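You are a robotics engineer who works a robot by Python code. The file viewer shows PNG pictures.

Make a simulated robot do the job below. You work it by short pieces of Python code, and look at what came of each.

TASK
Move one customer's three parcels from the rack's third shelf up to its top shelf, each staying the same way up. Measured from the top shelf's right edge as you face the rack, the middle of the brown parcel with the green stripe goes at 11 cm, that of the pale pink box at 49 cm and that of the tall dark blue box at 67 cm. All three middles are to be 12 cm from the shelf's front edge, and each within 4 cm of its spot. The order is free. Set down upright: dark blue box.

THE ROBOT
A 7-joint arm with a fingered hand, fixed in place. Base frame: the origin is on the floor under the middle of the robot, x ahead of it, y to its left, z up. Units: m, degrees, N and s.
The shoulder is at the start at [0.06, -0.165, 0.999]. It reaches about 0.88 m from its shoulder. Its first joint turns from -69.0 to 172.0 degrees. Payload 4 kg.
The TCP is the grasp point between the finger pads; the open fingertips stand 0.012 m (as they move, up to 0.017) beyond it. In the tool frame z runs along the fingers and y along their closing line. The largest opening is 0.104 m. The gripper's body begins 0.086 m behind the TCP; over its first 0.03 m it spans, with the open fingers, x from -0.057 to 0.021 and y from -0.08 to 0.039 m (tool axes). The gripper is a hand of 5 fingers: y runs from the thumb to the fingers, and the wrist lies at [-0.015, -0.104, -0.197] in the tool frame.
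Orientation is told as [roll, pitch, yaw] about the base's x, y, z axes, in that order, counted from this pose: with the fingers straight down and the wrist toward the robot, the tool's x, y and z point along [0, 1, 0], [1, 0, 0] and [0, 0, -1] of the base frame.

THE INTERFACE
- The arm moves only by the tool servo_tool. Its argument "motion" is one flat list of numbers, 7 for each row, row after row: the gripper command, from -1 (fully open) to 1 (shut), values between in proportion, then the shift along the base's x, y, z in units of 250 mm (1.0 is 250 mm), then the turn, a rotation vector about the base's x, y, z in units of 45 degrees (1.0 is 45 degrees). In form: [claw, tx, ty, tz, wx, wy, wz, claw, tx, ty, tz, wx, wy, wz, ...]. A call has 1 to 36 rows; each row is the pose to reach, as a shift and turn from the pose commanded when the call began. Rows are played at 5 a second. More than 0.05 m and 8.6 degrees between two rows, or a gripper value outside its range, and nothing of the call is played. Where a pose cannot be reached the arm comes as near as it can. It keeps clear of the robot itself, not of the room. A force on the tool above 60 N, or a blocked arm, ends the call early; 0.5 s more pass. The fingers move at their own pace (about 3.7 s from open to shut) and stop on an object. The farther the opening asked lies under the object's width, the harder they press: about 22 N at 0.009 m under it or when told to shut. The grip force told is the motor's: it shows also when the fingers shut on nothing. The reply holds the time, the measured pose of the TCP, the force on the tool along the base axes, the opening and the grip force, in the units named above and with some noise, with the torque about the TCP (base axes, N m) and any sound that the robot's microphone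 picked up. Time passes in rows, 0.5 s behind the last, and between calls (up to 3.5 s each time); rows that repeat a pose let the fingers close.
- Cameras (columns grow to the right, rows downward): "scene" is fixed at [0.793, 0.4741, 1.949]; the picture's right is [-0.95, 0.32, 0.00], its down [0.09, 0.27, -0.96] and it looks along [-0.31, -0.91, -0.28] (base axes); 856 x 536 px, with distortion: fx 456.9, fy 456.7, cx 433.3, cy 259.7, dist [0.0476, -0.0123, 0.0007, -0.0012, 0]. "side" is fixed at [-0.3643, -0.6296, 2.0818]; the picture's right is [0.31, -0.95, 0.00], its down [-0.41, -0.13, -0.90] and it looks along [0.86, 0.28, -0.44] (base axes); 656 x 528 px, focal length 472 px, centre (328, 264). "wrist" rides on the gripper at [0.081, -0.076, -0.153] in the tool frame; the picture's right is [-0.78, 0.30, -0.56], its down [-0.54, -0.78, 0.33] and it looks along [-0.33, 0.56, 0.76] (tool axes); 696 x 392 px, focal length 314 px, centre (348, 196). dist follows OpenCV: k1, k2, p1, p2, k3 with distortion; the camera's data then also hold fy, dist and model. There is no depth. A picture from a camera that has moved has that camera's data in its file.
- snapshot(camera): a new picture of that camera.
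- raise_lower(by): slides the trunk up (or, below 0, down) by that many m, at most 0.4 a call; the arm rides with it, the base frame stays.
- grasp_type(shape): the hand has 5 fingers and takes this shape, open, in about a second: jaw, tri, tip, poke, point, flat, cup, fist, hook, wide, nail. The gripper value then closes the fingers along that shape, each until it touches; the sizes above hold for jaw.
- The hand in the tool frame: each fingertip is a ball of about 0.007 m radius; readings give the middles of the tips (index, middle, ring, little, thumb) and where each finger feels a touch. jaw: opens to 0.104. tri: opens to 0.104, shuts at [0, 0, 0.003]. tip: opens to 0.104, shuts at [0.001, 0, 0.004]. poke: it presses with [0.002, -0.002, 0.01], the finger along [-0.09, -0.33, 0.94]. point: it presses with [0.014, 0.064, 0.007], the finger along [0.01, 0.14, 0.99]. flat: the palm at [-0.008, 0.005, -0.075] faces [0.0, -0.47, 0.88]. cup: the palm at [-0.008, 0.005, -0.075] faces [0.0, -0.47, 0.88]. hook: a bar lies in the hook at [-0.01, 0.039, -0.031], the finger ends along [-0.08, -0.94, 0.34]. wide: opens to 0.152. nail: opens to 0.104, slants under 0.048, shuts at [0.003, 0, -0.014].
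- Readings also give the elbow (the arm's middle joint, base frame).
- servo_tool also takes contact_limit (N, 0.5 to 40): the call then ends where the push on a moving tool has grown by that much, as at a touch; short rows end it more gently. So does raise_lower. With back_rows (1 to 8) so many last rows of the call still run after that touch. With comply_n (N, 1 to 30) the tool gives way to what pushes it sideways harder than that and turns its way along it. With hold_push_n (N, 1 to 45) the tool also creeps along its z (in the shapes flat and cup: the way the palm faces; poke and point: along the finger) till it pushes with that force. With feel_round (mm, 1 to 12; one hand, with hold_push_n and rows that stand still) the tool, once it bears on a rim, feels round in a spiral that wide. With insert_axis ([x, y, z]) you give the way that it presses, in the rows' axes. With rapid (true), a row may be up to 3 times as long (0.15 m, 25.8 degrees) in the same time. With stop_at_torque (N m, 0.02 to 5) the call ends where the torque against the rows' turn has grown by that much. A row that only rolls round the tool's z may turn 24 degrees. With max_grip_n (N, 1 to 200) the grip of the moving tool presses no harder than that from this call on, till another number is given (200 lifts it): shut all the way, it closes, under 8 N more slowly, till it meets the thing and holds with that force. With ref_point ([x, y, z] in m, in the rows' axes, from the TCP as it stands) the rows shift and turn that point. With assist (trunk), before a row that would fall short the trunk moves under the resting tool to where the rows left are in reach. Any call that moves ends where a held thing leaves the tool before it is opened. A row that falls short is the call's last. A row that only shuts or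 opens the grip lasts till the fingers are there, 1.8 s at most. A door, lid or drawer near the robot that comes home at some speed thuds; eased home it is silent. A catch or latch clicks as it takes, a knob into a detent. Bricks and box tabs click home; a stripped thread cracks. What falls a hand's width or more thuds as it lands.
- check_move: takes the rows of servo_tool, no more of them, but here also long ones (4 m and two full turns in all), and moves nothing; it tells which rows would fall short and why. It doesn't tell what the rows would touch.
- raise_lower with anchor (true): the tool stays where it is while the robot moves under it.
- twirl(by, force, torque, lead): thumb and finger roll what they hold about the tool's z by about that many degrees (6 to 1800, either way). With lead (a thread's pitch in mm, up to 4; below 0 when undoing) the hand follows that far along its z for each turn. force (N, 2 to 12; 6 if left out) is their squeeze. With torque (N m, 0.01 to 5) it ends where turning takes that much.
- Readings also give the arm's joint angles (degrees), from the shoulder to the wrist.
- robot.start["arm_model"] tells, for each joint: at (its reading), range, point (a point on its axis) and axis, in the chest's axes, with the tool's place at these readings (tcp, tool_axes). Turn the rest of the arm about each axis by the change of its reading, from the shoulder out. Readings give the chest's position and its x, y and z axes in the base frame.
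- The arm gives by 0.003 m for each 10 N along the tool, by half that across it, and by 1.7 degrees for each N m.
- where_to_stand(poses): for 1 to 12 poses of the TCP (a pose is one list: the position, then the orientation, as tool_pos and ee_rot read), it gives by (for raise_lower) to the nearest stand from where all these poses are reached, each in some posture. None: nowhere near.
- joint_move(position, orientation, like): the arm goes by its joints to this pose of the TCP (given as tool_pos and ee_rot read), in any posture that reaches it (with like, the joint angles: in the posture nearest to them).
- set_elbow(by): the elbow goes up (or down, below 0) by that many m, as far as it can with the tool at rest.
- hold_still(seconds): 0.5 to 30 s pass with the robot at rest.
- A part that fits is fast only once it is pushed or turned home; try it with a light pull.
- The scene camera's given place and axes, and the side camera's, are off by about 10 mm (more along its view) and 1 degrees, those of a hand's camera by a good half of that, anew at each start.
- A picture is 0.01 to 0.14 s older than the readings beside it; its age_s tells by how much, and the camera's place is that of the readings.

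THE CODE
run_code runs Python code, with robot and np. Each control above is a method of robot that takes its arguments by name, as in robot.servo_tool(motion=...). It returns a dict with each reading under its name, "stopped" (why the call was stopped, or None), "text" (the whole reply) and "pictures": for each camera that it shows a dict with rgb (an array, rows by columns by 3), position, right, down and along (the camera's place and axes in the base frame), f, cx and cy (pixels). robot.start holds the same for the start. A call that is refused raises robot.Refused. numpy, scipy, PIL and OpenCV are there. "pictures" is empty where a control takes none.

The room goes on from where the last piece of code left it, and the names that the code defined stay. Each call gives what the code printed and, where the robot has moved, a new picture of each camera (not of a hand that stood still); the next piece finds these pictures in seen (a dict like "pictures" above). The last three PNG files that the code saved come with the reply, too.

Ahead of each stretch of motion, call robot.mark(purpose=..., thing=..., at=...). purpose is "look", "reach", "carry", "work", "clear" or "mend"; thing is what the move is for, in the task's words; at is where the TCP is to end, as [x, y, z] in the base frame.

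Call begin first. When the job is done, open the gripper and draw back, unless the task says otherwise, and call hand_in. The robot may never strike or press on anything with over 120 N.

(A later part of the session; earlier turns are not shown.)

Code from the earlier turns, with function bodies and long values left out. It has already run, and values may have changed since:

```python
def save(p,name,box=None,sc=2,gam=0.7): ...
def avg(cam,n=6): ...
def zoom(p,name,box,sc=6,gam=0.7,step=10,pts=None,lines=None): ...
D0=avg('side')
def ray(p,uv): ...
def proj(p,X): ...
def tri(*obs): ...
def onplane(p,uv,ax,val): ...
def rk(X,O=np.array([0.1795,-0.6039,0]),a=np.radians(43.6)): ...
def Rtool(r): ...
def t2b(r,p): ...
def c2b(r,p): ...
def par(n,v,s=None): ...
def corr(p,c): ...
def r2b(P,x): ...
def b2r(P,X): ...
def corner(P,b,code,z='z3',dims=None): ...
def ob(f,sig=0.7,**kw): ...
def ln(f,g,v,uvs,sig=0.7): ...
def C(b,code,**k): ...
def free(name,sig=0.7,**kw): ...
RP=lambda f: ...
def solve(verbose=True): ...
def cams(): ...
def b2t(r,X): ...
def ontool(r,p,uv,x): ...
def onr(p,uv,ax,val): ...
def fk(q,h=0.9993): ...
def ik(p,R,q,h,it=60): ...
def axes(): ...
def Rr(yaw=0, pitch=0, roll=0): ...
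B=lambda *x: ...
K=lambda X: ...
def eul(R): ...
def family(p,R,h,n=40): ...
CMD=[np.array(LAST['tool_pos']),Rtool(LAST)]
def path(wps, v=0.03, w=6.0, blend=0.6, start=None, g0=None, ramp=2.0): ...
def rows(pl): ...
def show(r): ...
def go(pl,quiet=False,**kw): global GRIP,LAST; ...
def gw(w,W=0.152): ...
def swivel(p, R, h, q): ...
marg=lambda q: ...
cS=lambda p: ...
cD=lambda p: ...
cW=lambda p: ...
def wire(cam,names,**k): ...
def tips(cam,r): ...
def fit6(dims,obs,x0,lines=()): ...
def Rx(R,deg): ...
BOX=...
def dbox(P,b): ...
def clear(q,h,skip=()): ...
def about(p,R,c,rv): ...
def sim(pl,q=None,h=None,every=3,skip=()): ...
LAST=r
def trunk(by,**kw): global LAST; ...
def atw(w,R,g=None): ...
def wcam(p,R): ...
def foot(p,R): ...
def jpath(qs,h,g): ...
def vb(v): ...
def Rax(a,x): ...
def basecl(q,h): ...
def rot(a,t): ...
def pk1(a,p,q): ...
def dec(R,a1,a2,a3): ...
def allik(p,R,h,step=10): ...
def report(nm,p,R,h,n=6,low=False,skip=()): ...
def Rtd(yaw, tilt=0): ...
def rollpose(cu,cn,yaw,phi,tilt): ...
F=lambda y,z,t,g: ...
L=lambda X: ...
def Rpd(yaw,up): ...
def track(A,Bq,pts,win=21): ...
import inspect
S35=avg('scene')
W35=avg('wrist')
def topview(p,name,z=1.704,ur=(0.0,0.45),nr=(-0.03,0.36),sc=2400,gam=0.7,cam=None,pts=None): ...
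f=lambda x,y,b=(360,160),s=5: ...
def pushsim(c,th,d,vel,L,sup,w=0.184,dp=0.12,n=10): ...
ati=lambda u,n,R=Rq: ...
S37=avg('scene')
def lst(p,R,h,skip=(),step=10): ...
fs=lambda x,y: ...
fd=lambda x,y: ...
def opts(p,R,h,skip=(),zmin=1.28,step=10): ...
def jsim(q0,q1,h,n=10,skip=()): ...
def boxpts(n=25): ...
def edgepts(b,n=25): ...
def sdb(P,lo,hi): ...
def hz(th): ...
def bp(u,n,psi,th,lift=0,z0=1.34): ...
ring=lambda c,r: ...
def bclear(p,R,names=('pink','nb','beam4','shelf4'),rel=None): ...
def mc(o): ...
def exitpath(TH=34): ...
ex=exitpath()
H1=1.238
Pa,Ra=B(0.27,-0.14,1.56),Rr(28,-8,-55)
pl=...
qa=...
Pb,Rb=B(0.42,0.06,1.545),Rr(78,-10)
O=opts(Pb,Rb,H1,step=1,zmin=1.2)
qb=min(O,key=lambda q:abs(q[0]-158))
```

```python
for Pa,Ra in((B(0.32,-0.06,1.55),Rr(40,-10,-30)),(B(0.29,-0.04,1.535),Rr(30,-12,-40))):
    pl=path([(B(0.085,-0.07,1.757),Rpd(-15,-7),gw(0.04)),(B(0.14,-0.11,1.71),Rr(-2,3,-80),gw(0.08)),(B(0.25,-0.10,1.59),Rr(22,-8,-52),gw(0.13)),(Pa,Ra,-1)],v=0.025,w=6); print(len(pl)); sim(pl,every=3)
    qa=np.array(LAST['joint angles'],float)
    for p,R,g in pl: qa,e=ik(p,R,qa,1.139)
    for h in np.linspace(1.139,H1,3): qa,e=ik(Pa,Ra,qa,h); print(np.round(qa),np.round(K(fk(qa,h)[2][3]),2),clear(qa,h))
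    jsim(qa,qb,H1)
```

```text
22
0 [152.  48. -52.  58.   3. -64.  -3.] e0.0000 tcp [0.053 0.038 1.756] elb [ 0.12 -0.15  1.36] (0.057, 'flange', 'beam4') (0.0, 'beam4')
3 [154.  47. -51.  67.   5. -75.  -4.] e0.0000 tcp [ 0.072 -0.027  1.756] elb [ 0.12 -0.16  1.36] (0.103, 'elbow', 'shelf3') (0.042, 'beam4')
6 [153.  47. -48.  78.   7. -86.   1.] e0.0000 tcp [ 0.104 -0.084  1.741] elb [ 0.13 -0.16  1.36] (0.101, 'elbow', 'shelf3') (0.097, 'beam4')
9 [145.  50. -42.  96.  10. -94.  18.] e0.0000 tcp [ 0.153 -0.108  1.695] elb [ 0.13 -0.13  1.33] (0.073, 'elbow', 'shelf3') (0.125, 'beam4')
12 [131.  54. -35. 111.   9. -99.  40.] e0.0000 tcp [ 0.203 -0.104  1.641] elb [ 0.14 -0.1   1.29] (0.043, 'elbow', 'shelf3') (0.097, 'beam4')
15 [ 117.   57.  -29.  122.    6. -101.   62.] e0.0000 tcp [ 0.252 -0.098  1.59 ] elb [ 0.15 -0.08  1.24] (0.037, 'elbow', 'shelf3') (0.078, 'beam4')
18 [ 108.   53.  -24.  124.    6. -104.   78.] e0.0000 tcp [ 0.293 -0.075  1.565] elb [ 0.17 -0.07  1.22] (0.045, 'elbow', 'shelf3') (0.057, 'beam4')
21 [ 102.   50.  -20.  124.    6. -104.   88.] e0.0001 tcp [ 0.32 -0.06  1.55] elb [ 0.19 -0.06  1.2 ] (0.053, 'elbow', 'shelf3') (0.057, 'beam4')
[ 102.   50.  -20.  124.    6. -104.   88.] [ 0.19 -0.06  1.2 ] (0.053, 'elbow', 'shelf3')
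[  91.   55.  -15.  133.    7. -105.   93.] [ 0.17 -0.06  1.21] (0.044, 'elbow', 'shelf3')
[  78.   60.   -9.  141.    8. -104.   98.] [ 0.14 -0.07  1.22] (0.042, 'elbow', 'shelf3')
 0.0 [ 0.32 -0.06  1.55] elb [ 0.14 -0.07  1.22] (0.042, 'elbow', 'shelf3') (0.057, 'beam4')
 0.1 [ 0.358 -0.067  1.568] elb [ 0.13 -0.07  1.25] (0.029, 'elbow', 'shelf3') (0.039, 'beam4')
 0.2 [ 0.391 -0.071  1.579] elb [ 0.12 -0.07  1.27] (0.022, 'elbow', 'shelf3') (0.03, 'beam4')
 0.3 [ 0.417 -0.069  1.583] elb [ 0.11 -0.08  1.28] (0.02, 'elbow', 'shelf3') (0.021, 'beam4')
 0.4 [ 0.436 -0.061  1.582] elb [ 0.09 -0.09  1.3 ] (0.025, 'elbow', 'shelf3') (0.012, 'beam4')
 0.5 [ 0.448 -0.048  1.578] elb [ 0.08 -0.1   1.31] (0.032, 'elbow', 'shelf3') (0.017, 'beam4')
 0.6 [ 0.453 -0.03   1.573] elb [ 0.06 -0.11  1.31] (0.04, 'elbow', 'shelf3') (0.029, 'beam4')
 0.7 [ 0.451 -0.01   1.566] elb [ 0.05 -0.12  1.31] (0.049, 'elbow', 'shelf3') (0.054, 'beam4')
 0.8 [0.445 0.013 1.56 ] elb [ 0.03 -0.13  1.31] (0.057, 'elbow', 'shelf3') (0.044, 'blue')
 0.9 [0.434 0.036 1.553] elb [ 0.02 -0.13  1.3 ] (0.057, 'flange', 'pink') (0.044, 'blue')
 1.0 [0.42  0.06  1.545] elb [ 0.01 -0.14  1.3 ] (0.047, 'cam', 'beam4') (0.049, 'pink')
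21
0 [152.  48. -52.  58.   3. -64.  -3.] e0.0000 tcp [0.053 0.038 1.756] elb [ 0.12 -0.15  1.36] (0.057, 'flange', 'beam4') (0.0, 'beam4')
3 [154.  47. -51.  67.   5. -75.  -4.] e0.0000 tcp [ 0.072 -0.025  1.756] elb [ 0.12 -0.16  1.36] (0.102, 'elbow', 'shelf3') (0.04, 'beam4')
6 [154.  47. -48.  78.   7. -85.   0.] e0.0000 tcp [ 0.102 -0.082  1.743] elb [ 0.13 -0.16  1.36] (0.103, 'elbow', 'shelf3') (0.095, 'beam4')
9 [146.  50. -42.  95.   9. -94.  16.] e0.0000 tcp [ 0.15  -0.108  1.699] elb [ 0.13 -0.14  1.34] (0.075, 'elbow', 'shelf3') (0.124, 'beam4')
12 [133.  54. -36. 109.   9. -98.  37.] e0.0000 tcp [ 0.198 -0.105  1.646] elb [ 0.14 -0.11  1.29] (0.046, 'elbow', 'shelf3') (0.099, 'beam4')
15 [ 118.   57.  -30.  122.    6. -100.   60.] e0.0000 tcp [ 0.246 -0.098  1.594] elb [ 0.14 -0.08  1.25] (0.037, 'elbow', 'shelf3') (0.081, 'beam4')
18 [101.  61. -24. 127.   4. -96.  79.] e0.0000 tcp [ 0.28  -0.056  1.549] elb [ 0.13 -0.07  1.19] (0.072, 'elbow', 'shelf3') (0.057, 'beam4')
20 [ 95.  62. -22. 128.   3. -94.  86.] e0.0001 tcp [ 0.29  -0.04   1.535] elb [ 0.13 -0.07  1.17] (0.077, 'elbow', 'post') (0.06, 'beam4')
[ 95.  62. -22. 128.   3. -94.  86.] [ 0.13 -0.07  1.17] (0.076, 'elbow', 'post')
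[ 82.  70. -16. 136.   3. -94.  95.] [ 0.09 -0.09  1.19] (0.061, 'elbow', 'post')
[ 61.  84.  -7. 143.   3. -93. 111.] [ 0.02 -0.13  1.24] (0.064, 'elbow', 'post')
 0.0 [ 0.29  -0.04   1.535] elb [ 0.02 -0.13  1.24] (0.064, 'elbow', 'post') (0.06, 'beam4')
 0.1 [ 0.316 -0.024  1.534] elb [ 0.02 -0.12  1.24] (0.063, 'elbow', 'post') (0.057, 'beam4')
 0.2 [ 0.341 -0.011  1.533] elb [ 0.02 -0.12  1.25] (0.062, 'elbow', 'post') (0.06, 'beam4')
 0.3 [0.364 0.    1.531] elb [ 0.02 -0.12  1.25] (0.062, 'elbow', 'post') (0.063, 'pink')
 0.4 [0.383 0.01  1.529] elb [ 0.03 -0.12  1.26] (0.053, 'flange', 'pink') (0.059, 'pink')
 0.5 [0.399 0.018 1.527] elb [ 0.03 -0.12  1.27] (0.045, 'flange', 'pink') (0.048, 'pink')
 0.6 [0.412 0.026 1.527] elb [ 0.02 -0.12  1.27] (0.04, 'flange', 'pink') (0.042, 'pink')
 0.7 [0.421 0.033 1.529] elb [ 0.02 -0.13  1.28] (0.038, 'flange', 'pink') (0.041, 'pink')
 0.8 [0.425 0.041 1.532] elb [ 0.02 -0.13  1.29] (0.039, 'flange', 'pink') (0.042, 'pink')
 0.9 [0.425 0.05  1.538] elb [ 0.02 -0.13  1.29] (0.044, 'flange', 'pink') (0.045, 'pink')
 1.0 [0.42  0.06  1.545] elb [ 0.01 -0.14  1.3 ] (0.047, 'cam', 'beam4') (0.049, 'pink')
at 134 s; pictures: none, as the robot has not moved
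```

```python
Pa,Ra=B(0.295,-0.03,1.54),Rr(31,-12,-38)
pl=path([(B(0.085,-0.07,1.757),Rpd(-15,-7),gw(0.04)),(B(0.14,-0.11,1.71),Rr(-2,3,-80),gw(0.07)),(B(0.25,-0.10,1.59),Rr(22,-8,-52),gw(0.125)),(Pa,Ra,-1)],v=0.025,w=6)
t=robot.check_move(motion=rows(pl))['text']; print(t[:40])
if t.startswith('every'):
    robot.mark(purpose='reach',thing='tall dark blue box',at=[float(x) for x in bp(0.466,0.162,90,0)[0]])
    r=go(pl)
```

```text
every row is in reach
fingertips at the 
time: 138.3
tool_pos: [0.367, -0.375, 1.5388]
ee_rot: [105.1, -37.1, -113.2]
contact_force: [-0.7, -0.2, 0.0]
torque: [0.01, 0.0, 0.01]
grip_width: 0.1438
grip_force: 0.1
shape: wide
fingertips: [[0.0054, 0.0786, -0.011], [-0.0106, 0.079, -0.0097], [-0.0276, 0.0808, -0.0139], [-0.0445, 0.0727, -0.0319], [0.0003, -0.0804, -0.0123]]
joint angles: [96.9, 61.9, -24.2, 125.9, 2.8, -94.2, 88.8]
elbow: [0.2244, -0.4625, 1.1802]
joints allow a turn about the tool's z of: [30.0, -360.0]
trunk travel left (down, up): [-0.635, 0.275]
chest position: [0.0009, -0.004, 1.14]
chest axes: [[1.0, 0.0, -0.0014], [0.0, 1.0, 0.0035], [0.0014, -0.0035, 1.0]]
  rack tcp [ 0.2945 -0.0293  1.5388] elbow [ 0.132  -0.069   1.1802]
at 138 s; pictures: scene, wrist, side
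```

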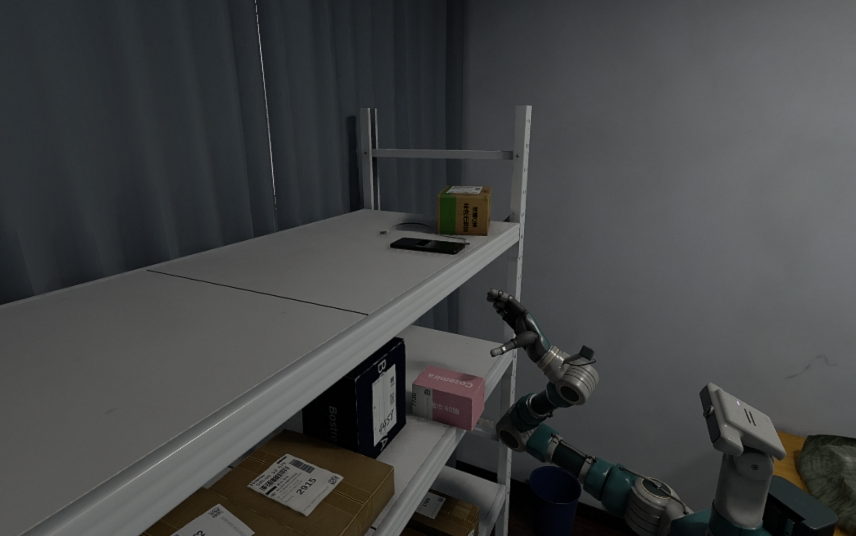

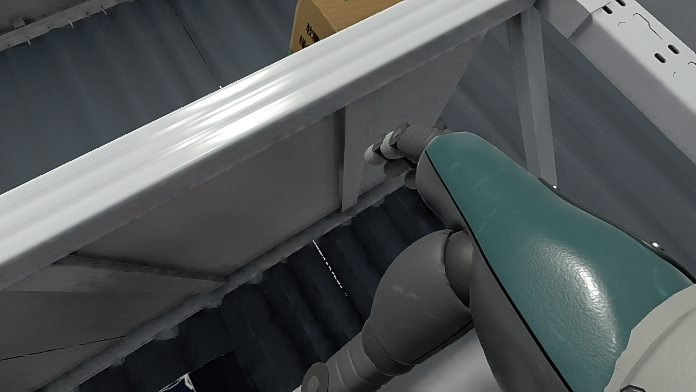

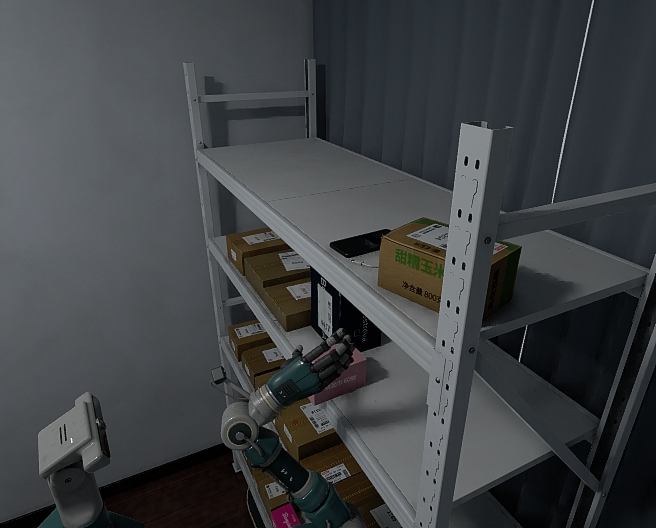

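```python
r=trunk(0.09,anchor=True)
H1=LAST['chest position'][2]
Pb,Rb=B(0.42,0.07,1.543),Rr(79,-10)
O=opts(Pb,Rb,H1,step=1,zmin=1.2); print([np.round(q).tolist() for q in O[:5]])
qb=min(O,key=lambda q:abs(q[0]-163)); print(np.round(qb))
jsim(np.array(LAST['joint angles']),qb,H1)
ap=path([(B(0.425,0.125,1.532),Rr(85,-11),-1),(B(0.436,0.162,1.52),Rr(90,-12),-1),(*bp(0.466,0.162,90,0),-1)],start=(Pb,Rb),g0=-1)
sim(ap,qb,H1,every=2)
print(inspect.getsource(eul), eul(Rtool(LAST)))
```

```text
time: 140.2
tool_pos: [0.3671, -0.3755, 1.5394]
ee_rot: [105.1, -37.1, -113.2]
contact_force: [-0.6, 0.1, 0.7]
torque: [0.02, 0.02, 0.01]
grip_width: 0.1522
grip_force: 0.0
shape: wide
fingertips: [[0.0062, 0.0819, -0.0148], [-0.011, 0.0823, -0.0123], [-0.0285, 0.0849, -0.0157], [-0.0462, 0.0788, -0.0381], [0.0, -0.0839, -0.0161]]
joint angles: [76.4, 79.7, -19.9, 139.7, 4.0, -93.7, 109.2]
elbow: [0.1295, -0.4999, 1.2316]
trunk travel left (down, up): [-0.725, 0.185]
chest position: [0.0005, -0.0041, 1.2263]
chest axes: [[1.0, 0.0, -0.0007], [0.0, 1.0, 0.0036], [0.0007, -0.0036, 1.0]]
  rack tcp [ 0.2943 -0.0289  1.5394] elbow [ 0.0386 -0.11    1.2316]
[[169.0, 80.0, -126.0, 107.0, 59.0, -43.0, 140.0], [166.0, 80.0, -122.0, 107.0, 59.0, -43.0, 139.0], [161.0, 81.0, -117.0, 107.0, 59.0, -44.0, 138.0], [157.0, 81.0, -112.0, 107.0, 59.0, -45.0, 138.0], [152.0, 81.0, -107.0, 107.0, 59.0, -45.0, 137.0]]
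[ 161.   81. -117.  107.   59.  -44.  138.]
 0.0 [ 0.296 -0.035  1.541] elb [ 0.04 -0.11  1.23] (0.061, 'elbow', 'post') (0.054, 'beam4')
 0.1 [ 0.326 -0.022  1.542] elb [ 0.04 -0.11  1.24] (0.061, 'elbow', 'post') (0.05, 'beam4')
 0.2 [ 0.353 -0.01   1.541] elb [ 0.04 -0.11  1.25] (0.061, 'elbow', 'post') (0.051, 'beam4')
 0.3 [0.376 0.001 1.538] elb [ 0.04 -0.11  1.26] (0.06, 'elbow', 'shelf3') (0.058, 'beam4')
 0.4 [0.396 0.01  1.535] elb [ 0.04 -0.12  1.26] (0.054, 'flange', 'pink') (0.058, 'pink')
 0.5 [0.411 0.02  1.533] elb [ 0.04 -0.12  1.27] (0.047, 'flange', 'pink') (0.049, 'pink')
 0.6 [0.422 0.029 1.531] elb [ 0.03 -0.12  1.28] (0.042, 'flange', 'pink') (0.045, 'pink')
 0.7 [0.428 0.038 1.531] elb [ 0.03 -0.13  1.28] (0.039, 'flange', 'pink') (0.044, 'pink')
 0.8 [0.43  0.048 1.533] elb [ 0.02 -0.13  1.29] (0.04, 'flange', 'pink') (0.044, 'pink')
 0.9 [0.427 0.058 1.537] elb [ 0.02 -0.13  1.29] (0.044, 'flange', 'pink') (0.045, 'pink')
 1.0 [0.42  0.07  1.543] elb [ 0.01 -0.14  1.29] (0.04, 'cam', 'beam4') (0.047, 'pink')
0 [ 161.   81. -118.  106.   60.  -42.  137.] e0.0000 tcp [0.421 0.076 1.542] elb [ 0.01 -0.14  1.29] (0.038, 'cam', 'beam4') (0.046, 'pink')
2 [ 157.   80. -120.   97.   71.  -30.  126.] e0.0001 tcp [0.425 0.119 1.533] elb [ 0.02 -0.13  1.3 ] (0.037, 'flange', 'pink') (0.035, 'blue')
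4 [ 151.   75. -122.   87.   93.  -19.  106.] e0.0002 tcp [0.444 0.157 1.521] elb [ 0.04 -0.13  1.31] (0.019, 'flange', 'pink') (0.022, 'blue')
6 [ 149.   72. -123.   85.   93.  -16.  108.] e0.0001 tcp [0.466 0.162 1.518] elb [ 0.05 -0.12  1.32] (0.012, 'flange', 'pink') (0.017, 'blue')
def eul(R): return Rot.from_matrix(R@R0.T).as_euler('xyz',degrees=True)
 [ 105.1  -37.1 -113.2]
at 140 s; pictures: scene, wrist, side
```

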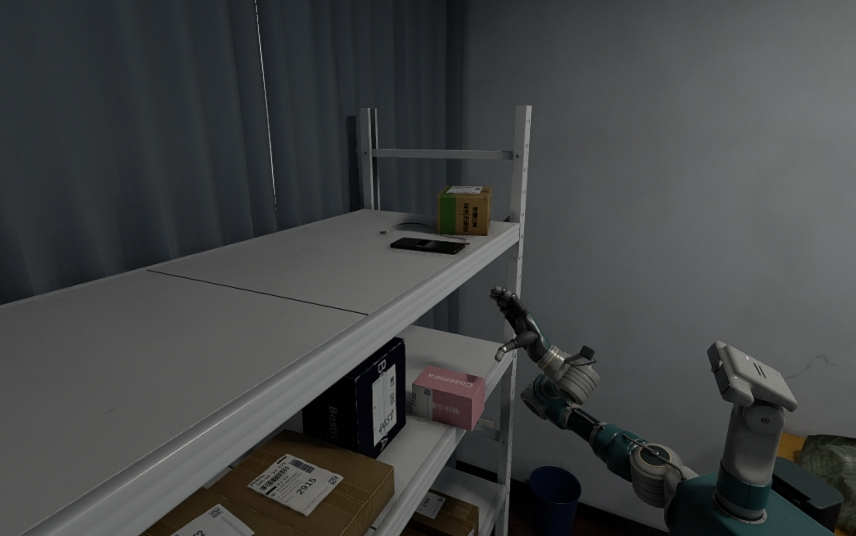

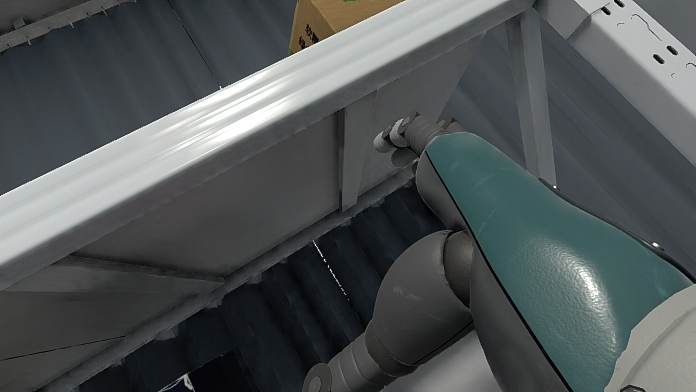

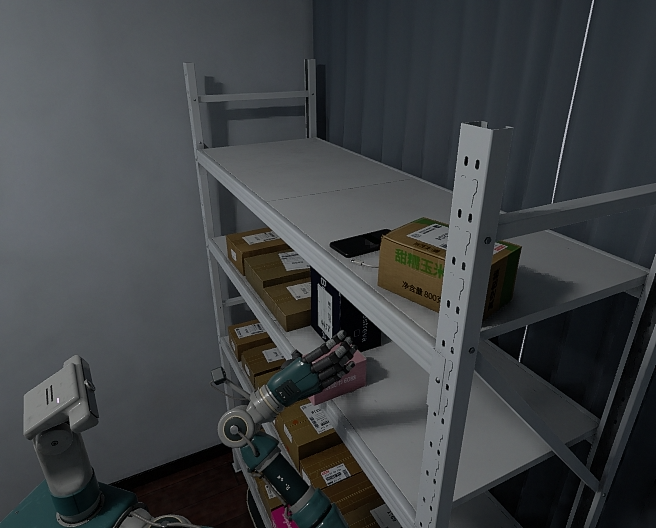

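```python
def jm(p,R,like):
    global LAST
    r=robot.joint_move(position=[float(x) for x in p],orientation=[float(x) for x in eul(R)],like=[float(x) for x in like]); LAST=r
    CMD[:]=[np.array(r['tool_pos']),Rtool(r)] if r['stopped'] else [p.copy(),R.copy()]
    show(r); return r
qb=O[1]
r=jm(Pb,Rb,qb)
W38=avg('wrist');S38=avg('scene',3);D38=avg('side',3)
zoom(W38,'a.png',(0,0,696,392),sc=2,gam=0.5,step=50)
sim(ap,every=2)
```

```text
time: 143.6
tool_pos: [0.5264, -0.356, 1.5429]
ee_rot: [100.1, 0.2, -55.4]
contact_force: [0.3, -0.4, 0.1]
torque: [0.01, 0.0, -0.02]
grip_width: 0.1522
grip_force: 0.0
shape: wide
fingertips: [[0.0062, 0.0819, -0.0148], [-0.011, 0.0823, -0.0123], [-0.0285, 0.0849, -0.0157], [-0.0462, 0.0788, -0.0381], [0.0, -0.0839, -0.0161]]
joint angles: [155.0, 81.3, -109.8, 108.6, 58.3, -45.6, 138.5]
elbow: [0.0918, -0.4971, 1.2906]
trunk travel left (down, up): [-0.725, 0.185]
chest position: [0.0022, -0.0055, 1.2297]
chest axes: [[1.0, 0.0, -0.0012], [0.0, 1.0, 0.004], [0.0012, -0.004, 1.0]]
  rack tcp [0.4203 0.0705 1.5429] elbow [ 0.0141 -0.1388  1.2906]
0 [ 154.   82. -110.  107.   59.  -43.  137.] e0.0000 tcp [0.421 0.076 1.542] elb [ 0.01 -0.14  1.29] (0.038, 'cam', 'beam4') (0.046, 'pink')
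2 [ 151.   81. -113.   97.   70.  -31.  125.] e0.0001 tcp [0.425 0.119 1.533] elb [ 0.02 -0.13  1.29] (0.037, 'flange', 'pink') (0.035, 'blue')
4 [ 145.   77. -115.   87.   90.  -20.  107.] e0.0002 tcp [0.444 0.157 1.521] elb [ 0.04 -0.12  1.31] (0.018, 'fore', 'shelf3') (0.022, 'blue')
6 [ 143.   74. -116.   85.   90.  -17.  108.] e0.0001 tcp [0.466 0.162 1.518] elb [ 0.05 -0.12  1.32] (0.012, 'flange', 'pink') (0.017, 'blue')
at 144 s; pictures: scene, wrist, side, a.png
```

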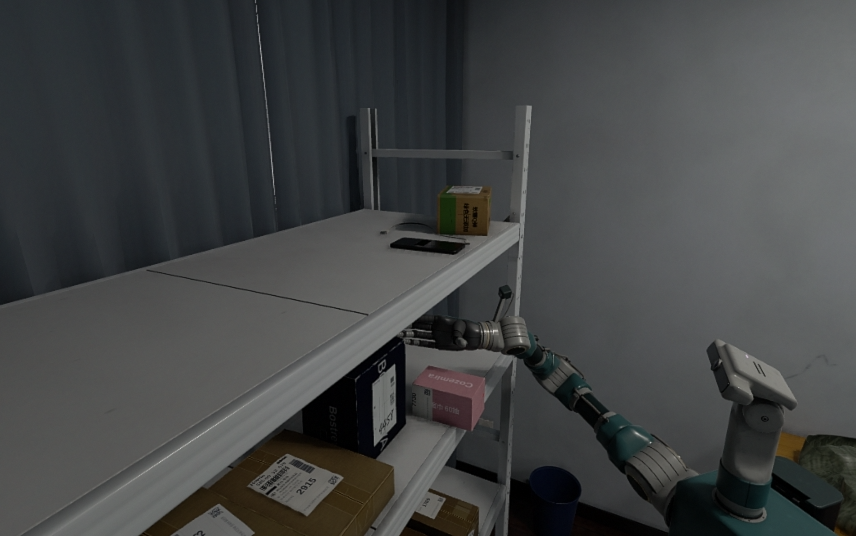

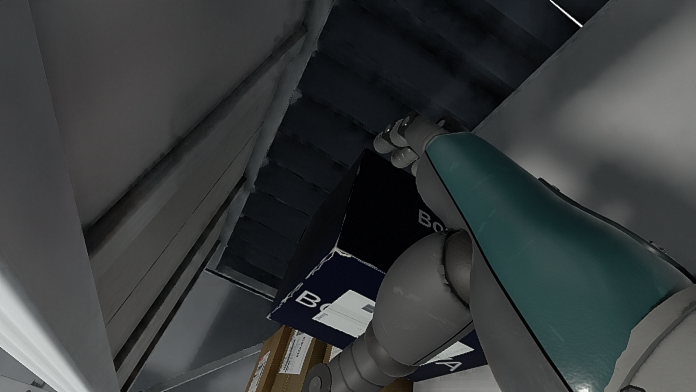

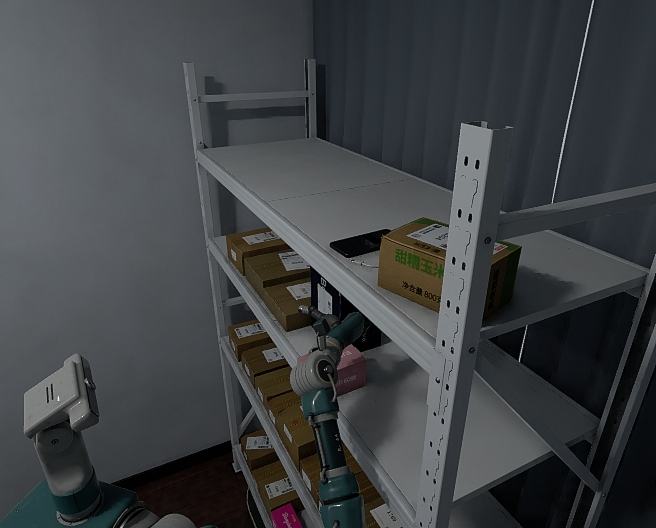

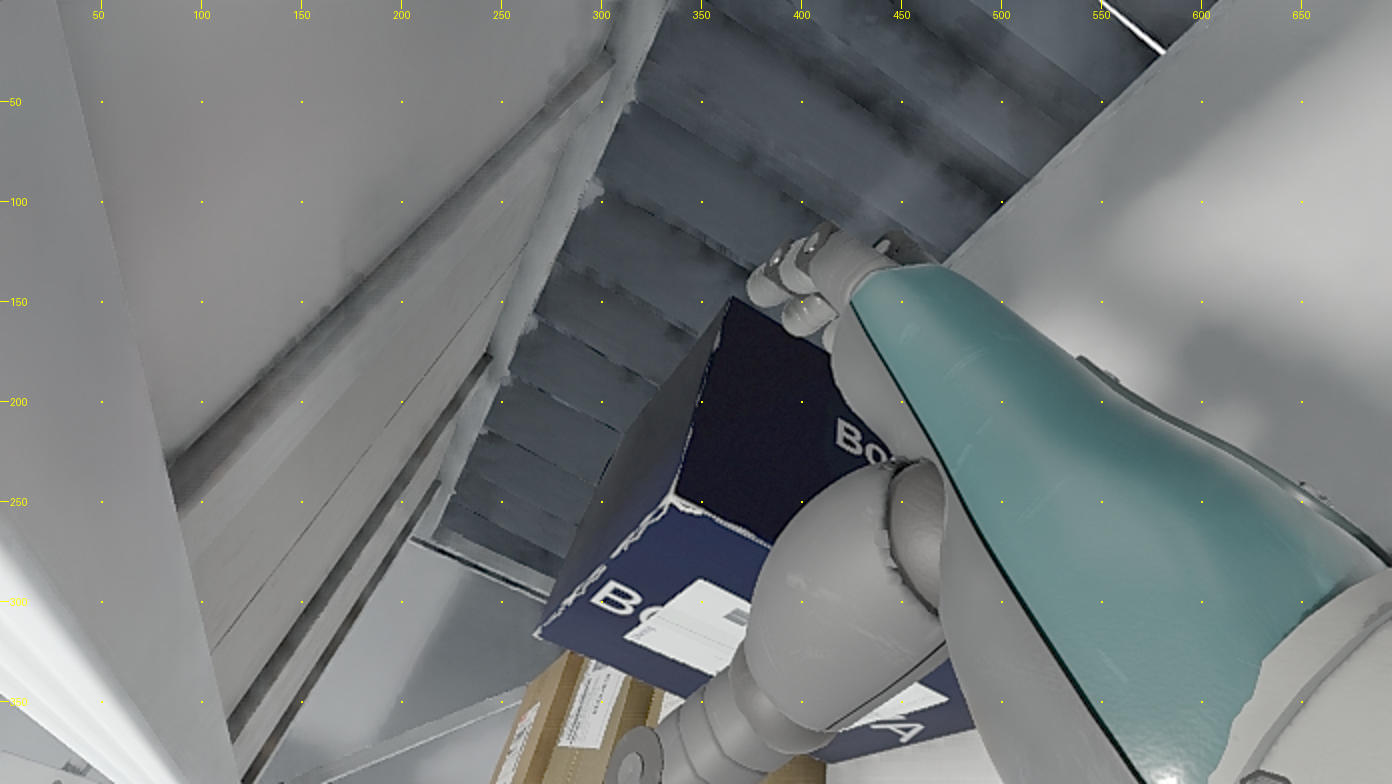

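```python
cw=cW(W38); fw=lambda x,y:(x/2-.5,y/2-.5)
cs=cS(S37);cd=cD(D0)
for c,uv in(('TFR',fw(672,496)),('TBR',fw(732,296)),('TFL',fw(532,636))): print(c,onr(cw,uv,2,1.539),onr(cw,uv,0,0.452 if c[2]=='R' else 0.622))
print('TFR tri',tri((cw,fw(672,496)),(cs,fs(671,147))))
print(K(tri((cw,fw(672,496)),(cs,fs(671,147)))[0]),K(tri((cw,fw(532,636)),(cs,fs(429,347)))[0]))
print('bottom front edge',onr(cw,fw(826,764),2,1.34),onr(cw,fw(975,727),2,1.34))
zoom(W38,'a.png',(250,120,450,340),sc=5,gam=0.45,step=20,pts=proj(cw,[B(0.452,0.099,1.54),B(0.452,0.225,1.54),B(0.622,0.099,1.54),B(0.622,0.225,1.54)]))
zoom(S38,'b.png',(370,260,650,460),sc=4.5,gam=0.6,step=20,pts=tips(cS(S38),LAST))
```

```text
TFR [0.4543 0.1002 1.539 ] [0.452  0.0985 1.5397]
TBR [0.4533 0.2231 1.539 ] [0.452  0.2213 1.5394]
TFL [0.635  0.1031 1.539 ] [0.622  0.0983 1.541 ]
TFR tri (array([ 0.5706, -0.3525,  1.5388]), [array([0.4, 0.6]), array([-0.1, -0.2])])
[0.4538 0.0995 1.5388] [0.6224 0.0979 1.5402]
bottom front edge [0.6327 0.101  1.34  ] [0.513  0.1007 1.34  ]
at 144 s; pictures: a.png, b.png
```

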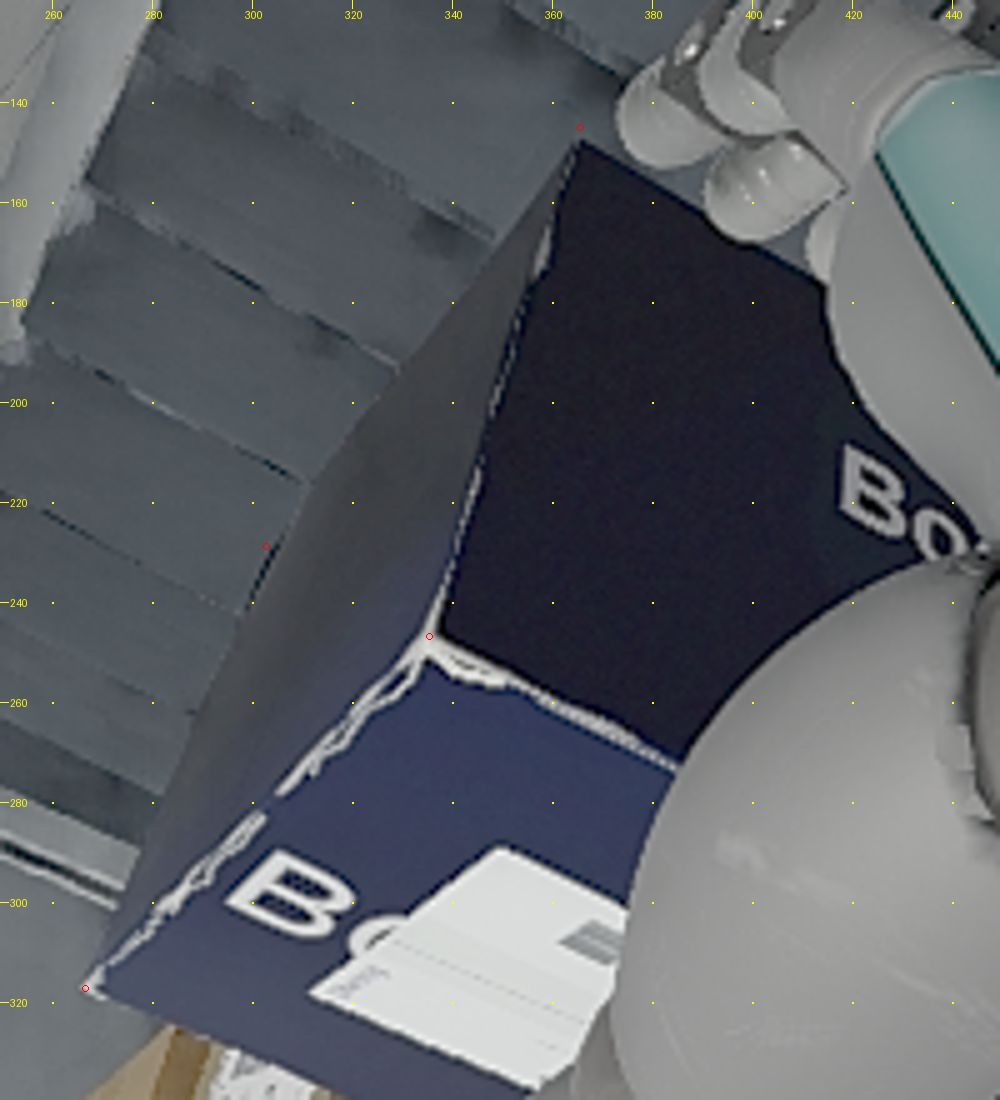

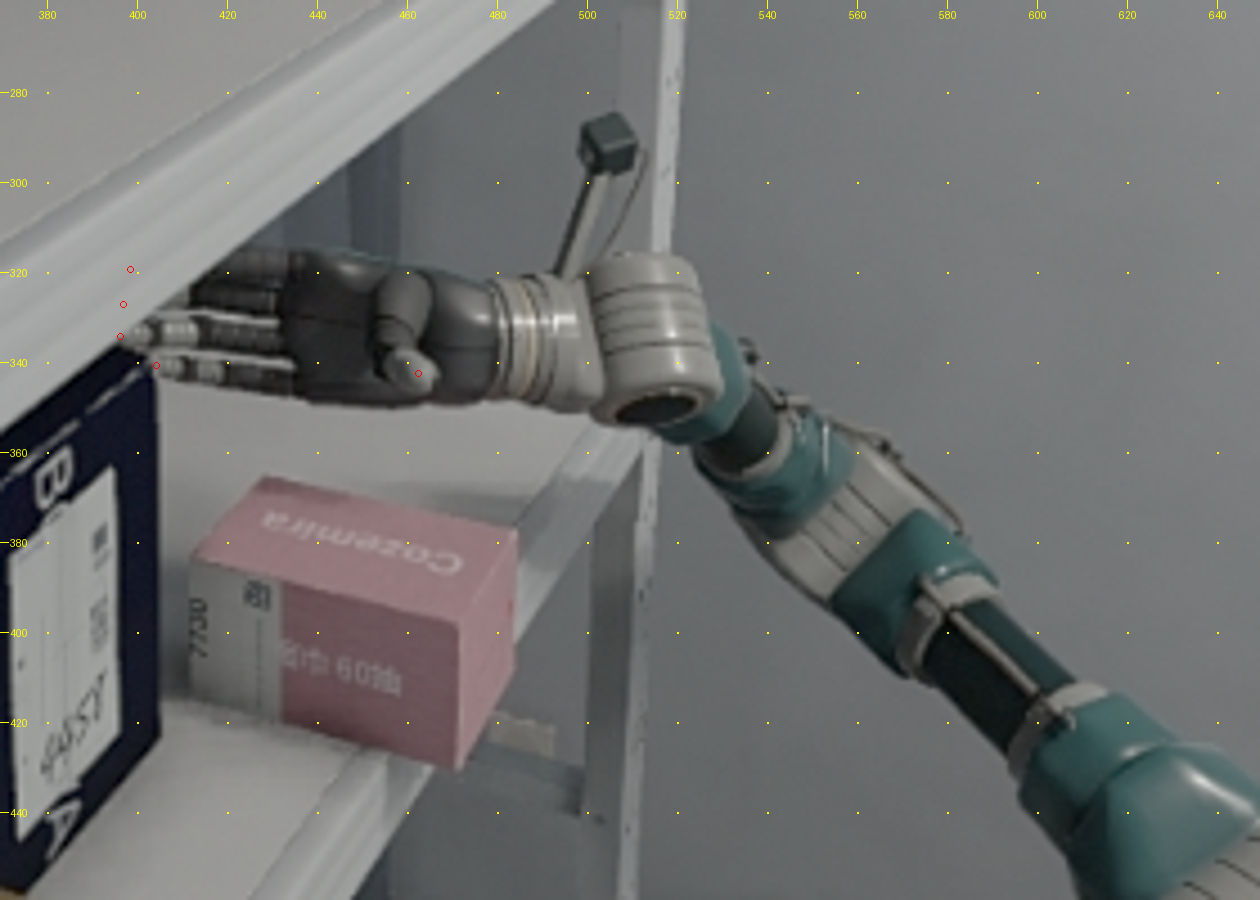

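```python
BOX['blue']=([0.453,0.099,1.34],[0.622,0.222,1.539])
aa,bb,ph=0.015,0.022,12
ap=path([(B(0.428,0.125,1.538),Rr(84,-11),-1),(B(0.440,0.161,1.527),Rr(90,-11),-1),(B(0.468,0.161,1.517),Rr(90,-12),gw(0.144))],v=0.02)
sim(ap,every=1)
t=robot.check_move(motion=rows(ap))['text']; print(t[:40])
if t.startswith('every'): r=go(ap)
W39=avg('wrist');S39=avg('scene',3);D39=avg('side',3)
cw=cW(W39)
zoom(W39,'a.png',(150,100,500,392),sc=3.5,gam=0.45,step=20,pts=proj(cw,[B(0.453,0.099,1.539),B(0.453,0.222,1.539),B(0.622,0.099,1.539),B(0.622,0.222,1.539)]))
zoom(S39,'b.png',(330,280,610,480),sc=4.5,gam=0.6,step=20,pts=tips(cS(S39),LAST))
```

```text
0 [ 154.   82. -110.  107.   59.  -44.  137.] e0.0000 tcp [0.421 0.074 1.543] elb [ 0.02 -0.14  1.29] (0.038, 'cam', 'beam4') (0.046, 'pink')
1 [ 153.   81. -111.  104.   61.  -40.  135.] e0.0000 tcp [0.423 0.088 1.541] elb [ 0.02 -0.13  1.29] (0.034, 'cam', 'beam4') (0.045, 'blue')
2 [ 152.   80. -112.  100.   65.  -36.  131.] e0.0000 tcp [0.425 0.105 1.54 ] elb [ 0.02 -0.13  1.29] (0.032, 'cam', 'beam4') (0.039, 'blue')
3 [ 150.   79. -113.   96.   70.  -31.  126.] e0.0000 tcp [0.428 0.123 1.537] elb [ 0.02 -0.13  1.3 ] (0.035, 'cam', 'beam4') (0.033, 'blue')
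4 [ 149.   78. -114.   92.   79.  -26.  117.] e0.0001 tcp [0.433 0.139 1.534] elb [ 0.03 -0.13  1.3 ] (0.033, 'fore', 'shelf3') (0.026, 'blue')
5 [ 146.   77. -115.   87.   89.  -23.  107.] e0.0001 tcp [0.44  0.153 1.529] elb [ 0.04 -0.12  1.31] (0.025, 'fore', 'shelf3') (0.026, 'blue')
6 [ 144.   75. -115.   85.   93.  -20.  104.] e0.0000 tcp [0.452 0.16  1.523] elb [ 0.04 -0.12  1.31] (0.019, 'fore', 'shelf3') (0.021, 'blue')
7 [ 143.   74. -116.   86.   90.  -18.  108.] e0.0000 tcp [0.464 0.161 1.518] elb [ 0.05 -0.12  1.31] (0.013, 'flange', 'pink') (0.019, 'blue')
8 [ 143.   74. -116.   86.   89.  -17.  110.] e0.0002 tcp [0.468 0.161 1.517] elb [ 0.05 -0.12  1.32] (0.01, 'flange', 'pink') (0.019, 'blue')
every row is in reach
fingertips at the 
time: 145.9
tool_pos: [0.6233, -0.3859, 1.5175]
ee_rot: [102.0, 0.0, -44.5]
contact_force: [-2.4, -0.7, 1.7]
torque: [0.01, 0.03, 0.14]
grip_width: 0.1472
grip_force: 4.8
shape: wide
fingertips: [[0.0064, 0.0783, -0.0121], [-0.011, 0.0797, -0.0112], [-0.0276, 0.0773, -0.0104], [-0.0438, 0.0731, -0.0315], [0.0011, -0.0788, -0.0111]]
touch: [-, -, -, -, [-0.0014, -0.0636, -0.0143]]
joint angles: [140.8, 74.1, -112.0, 86.9, 86.1, -18.8, 111.5]
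elbow: [0.1348, -0.4847, 1.3114]
joints allow a turn about the tool's z of: [100.0, -20.0]
trunk travel left (down, up): [-0.725, 0.185]
chest position: [0.0019, -0.006, 1.2298]
chest axes: [[1.0, -0.0004, -0.001], [0.0004, 1.0, 0.0044], [0.001, -0.0044, 1.0]]
  rack tcp [0.4673 0.1604 1.5175] elbow [ 0.0532 -0.117   1.3114]
at 146 s; pictures: scene, wrist, side, a.png, b.png
```

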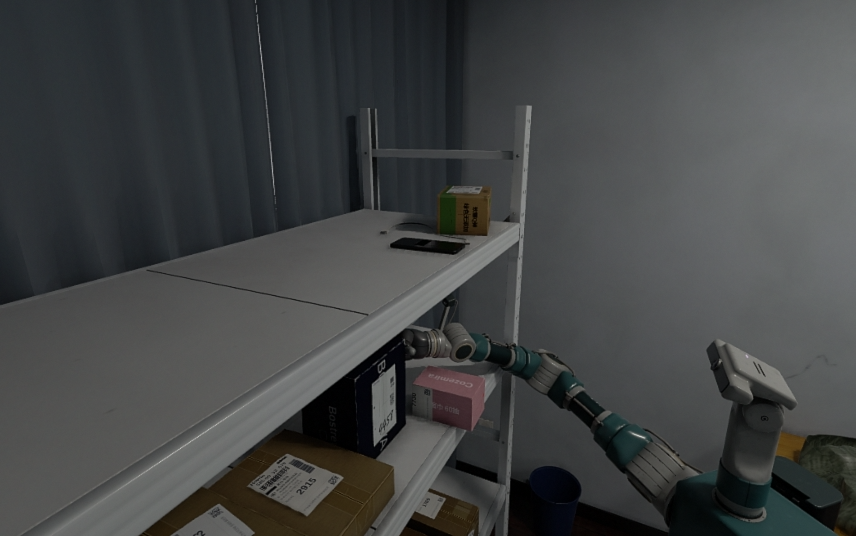

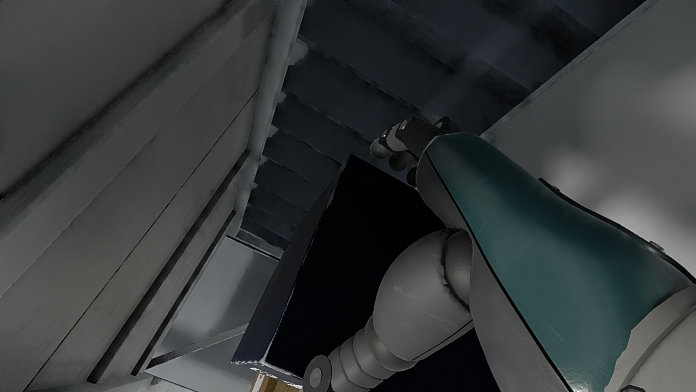

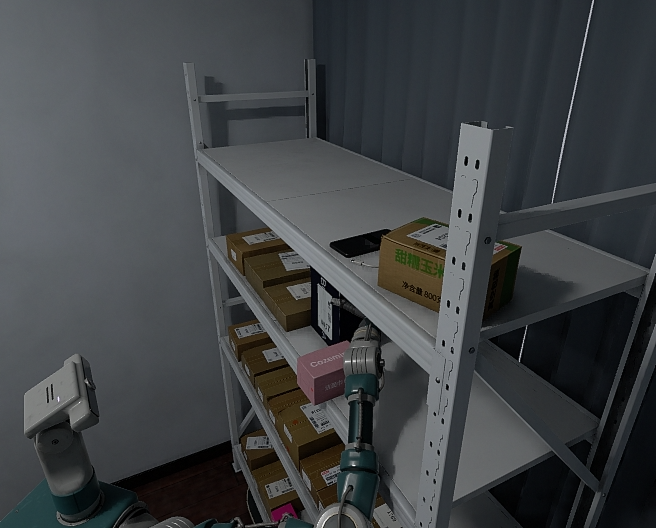

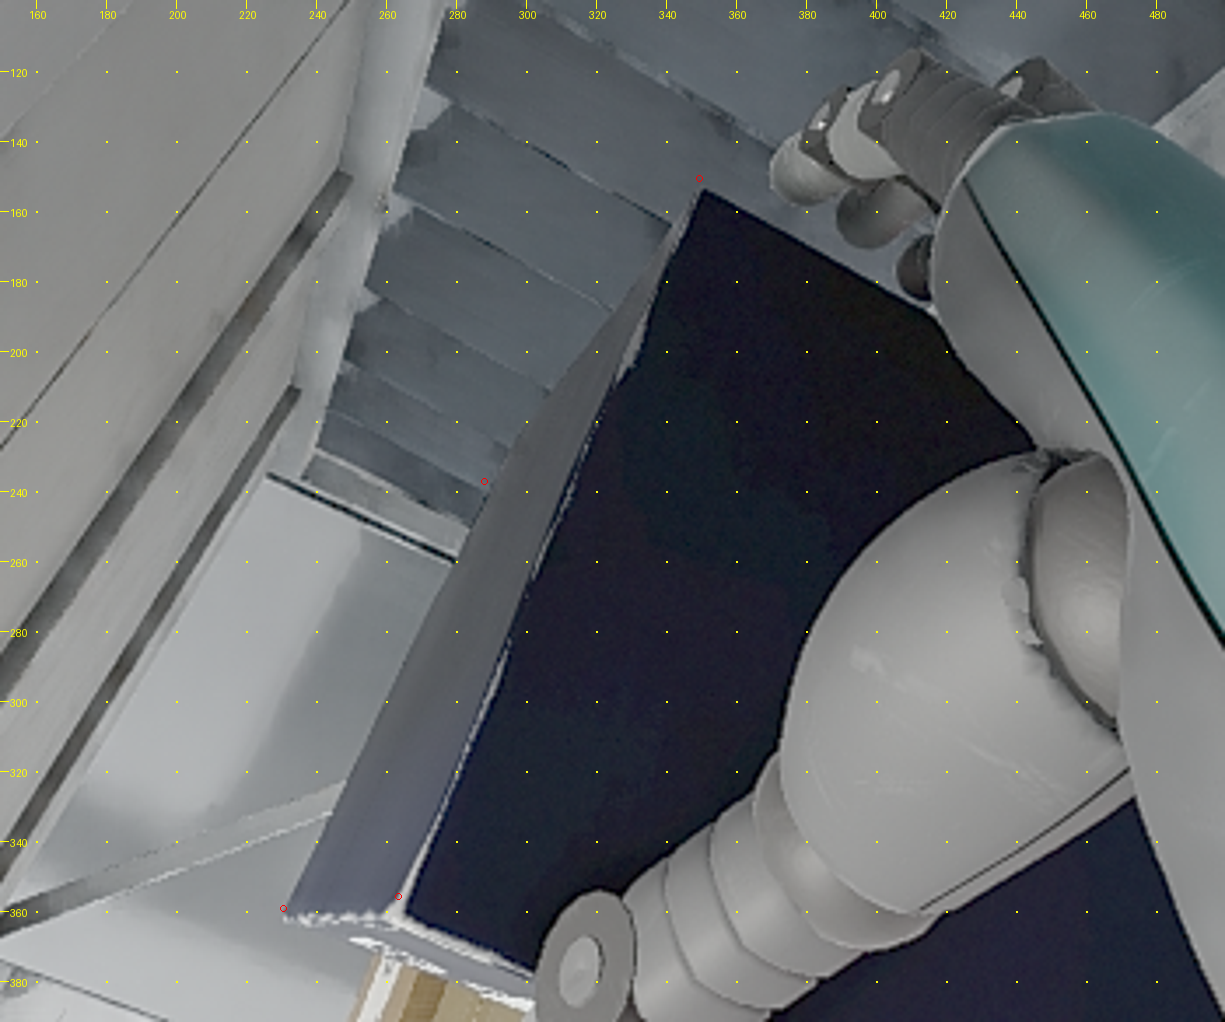

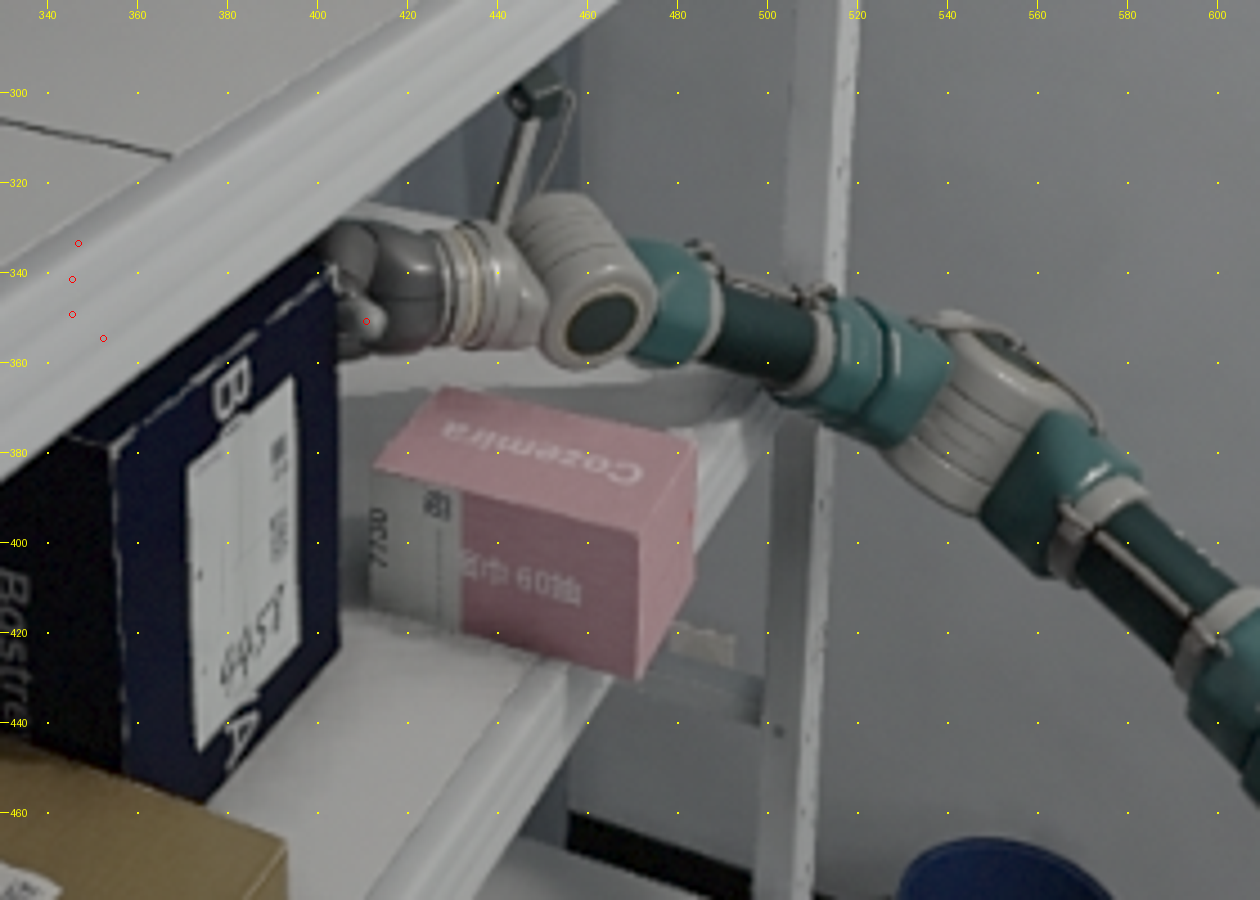

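```python
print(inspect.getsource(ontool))
zoom(W35,'a.png',(270,100,470,392),sc=3.5,gam=0.5,step=20)
zoom(W39,'b.png',(270,100,470,392),sc=3.5,gam=0.5,step=20)
zoom(S35,'c.png',(505,165,600,265),sc=10,gam=0.5,step=10)
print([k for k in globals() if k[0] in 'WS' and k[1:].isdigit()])
```

```text
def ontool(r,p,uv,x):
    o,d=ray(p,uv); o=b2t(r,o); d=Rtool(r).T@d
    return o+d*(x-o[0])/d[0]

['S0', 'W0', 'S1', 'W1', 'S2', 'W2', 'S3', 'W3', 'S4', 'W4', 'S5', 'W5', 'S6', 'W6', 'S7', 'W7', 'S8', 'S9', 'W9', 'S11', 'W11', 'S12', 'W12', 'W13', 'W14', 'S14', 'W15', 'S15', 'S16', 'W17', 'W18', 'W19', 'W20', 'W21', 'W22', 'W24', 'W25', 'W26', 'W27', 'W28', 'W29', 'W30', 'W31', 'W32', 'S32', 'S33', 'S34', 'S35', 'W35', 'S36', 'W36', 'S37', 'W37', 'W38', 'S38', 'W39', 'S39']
at 146 s; pictures: a.png, b.png, c.png
```

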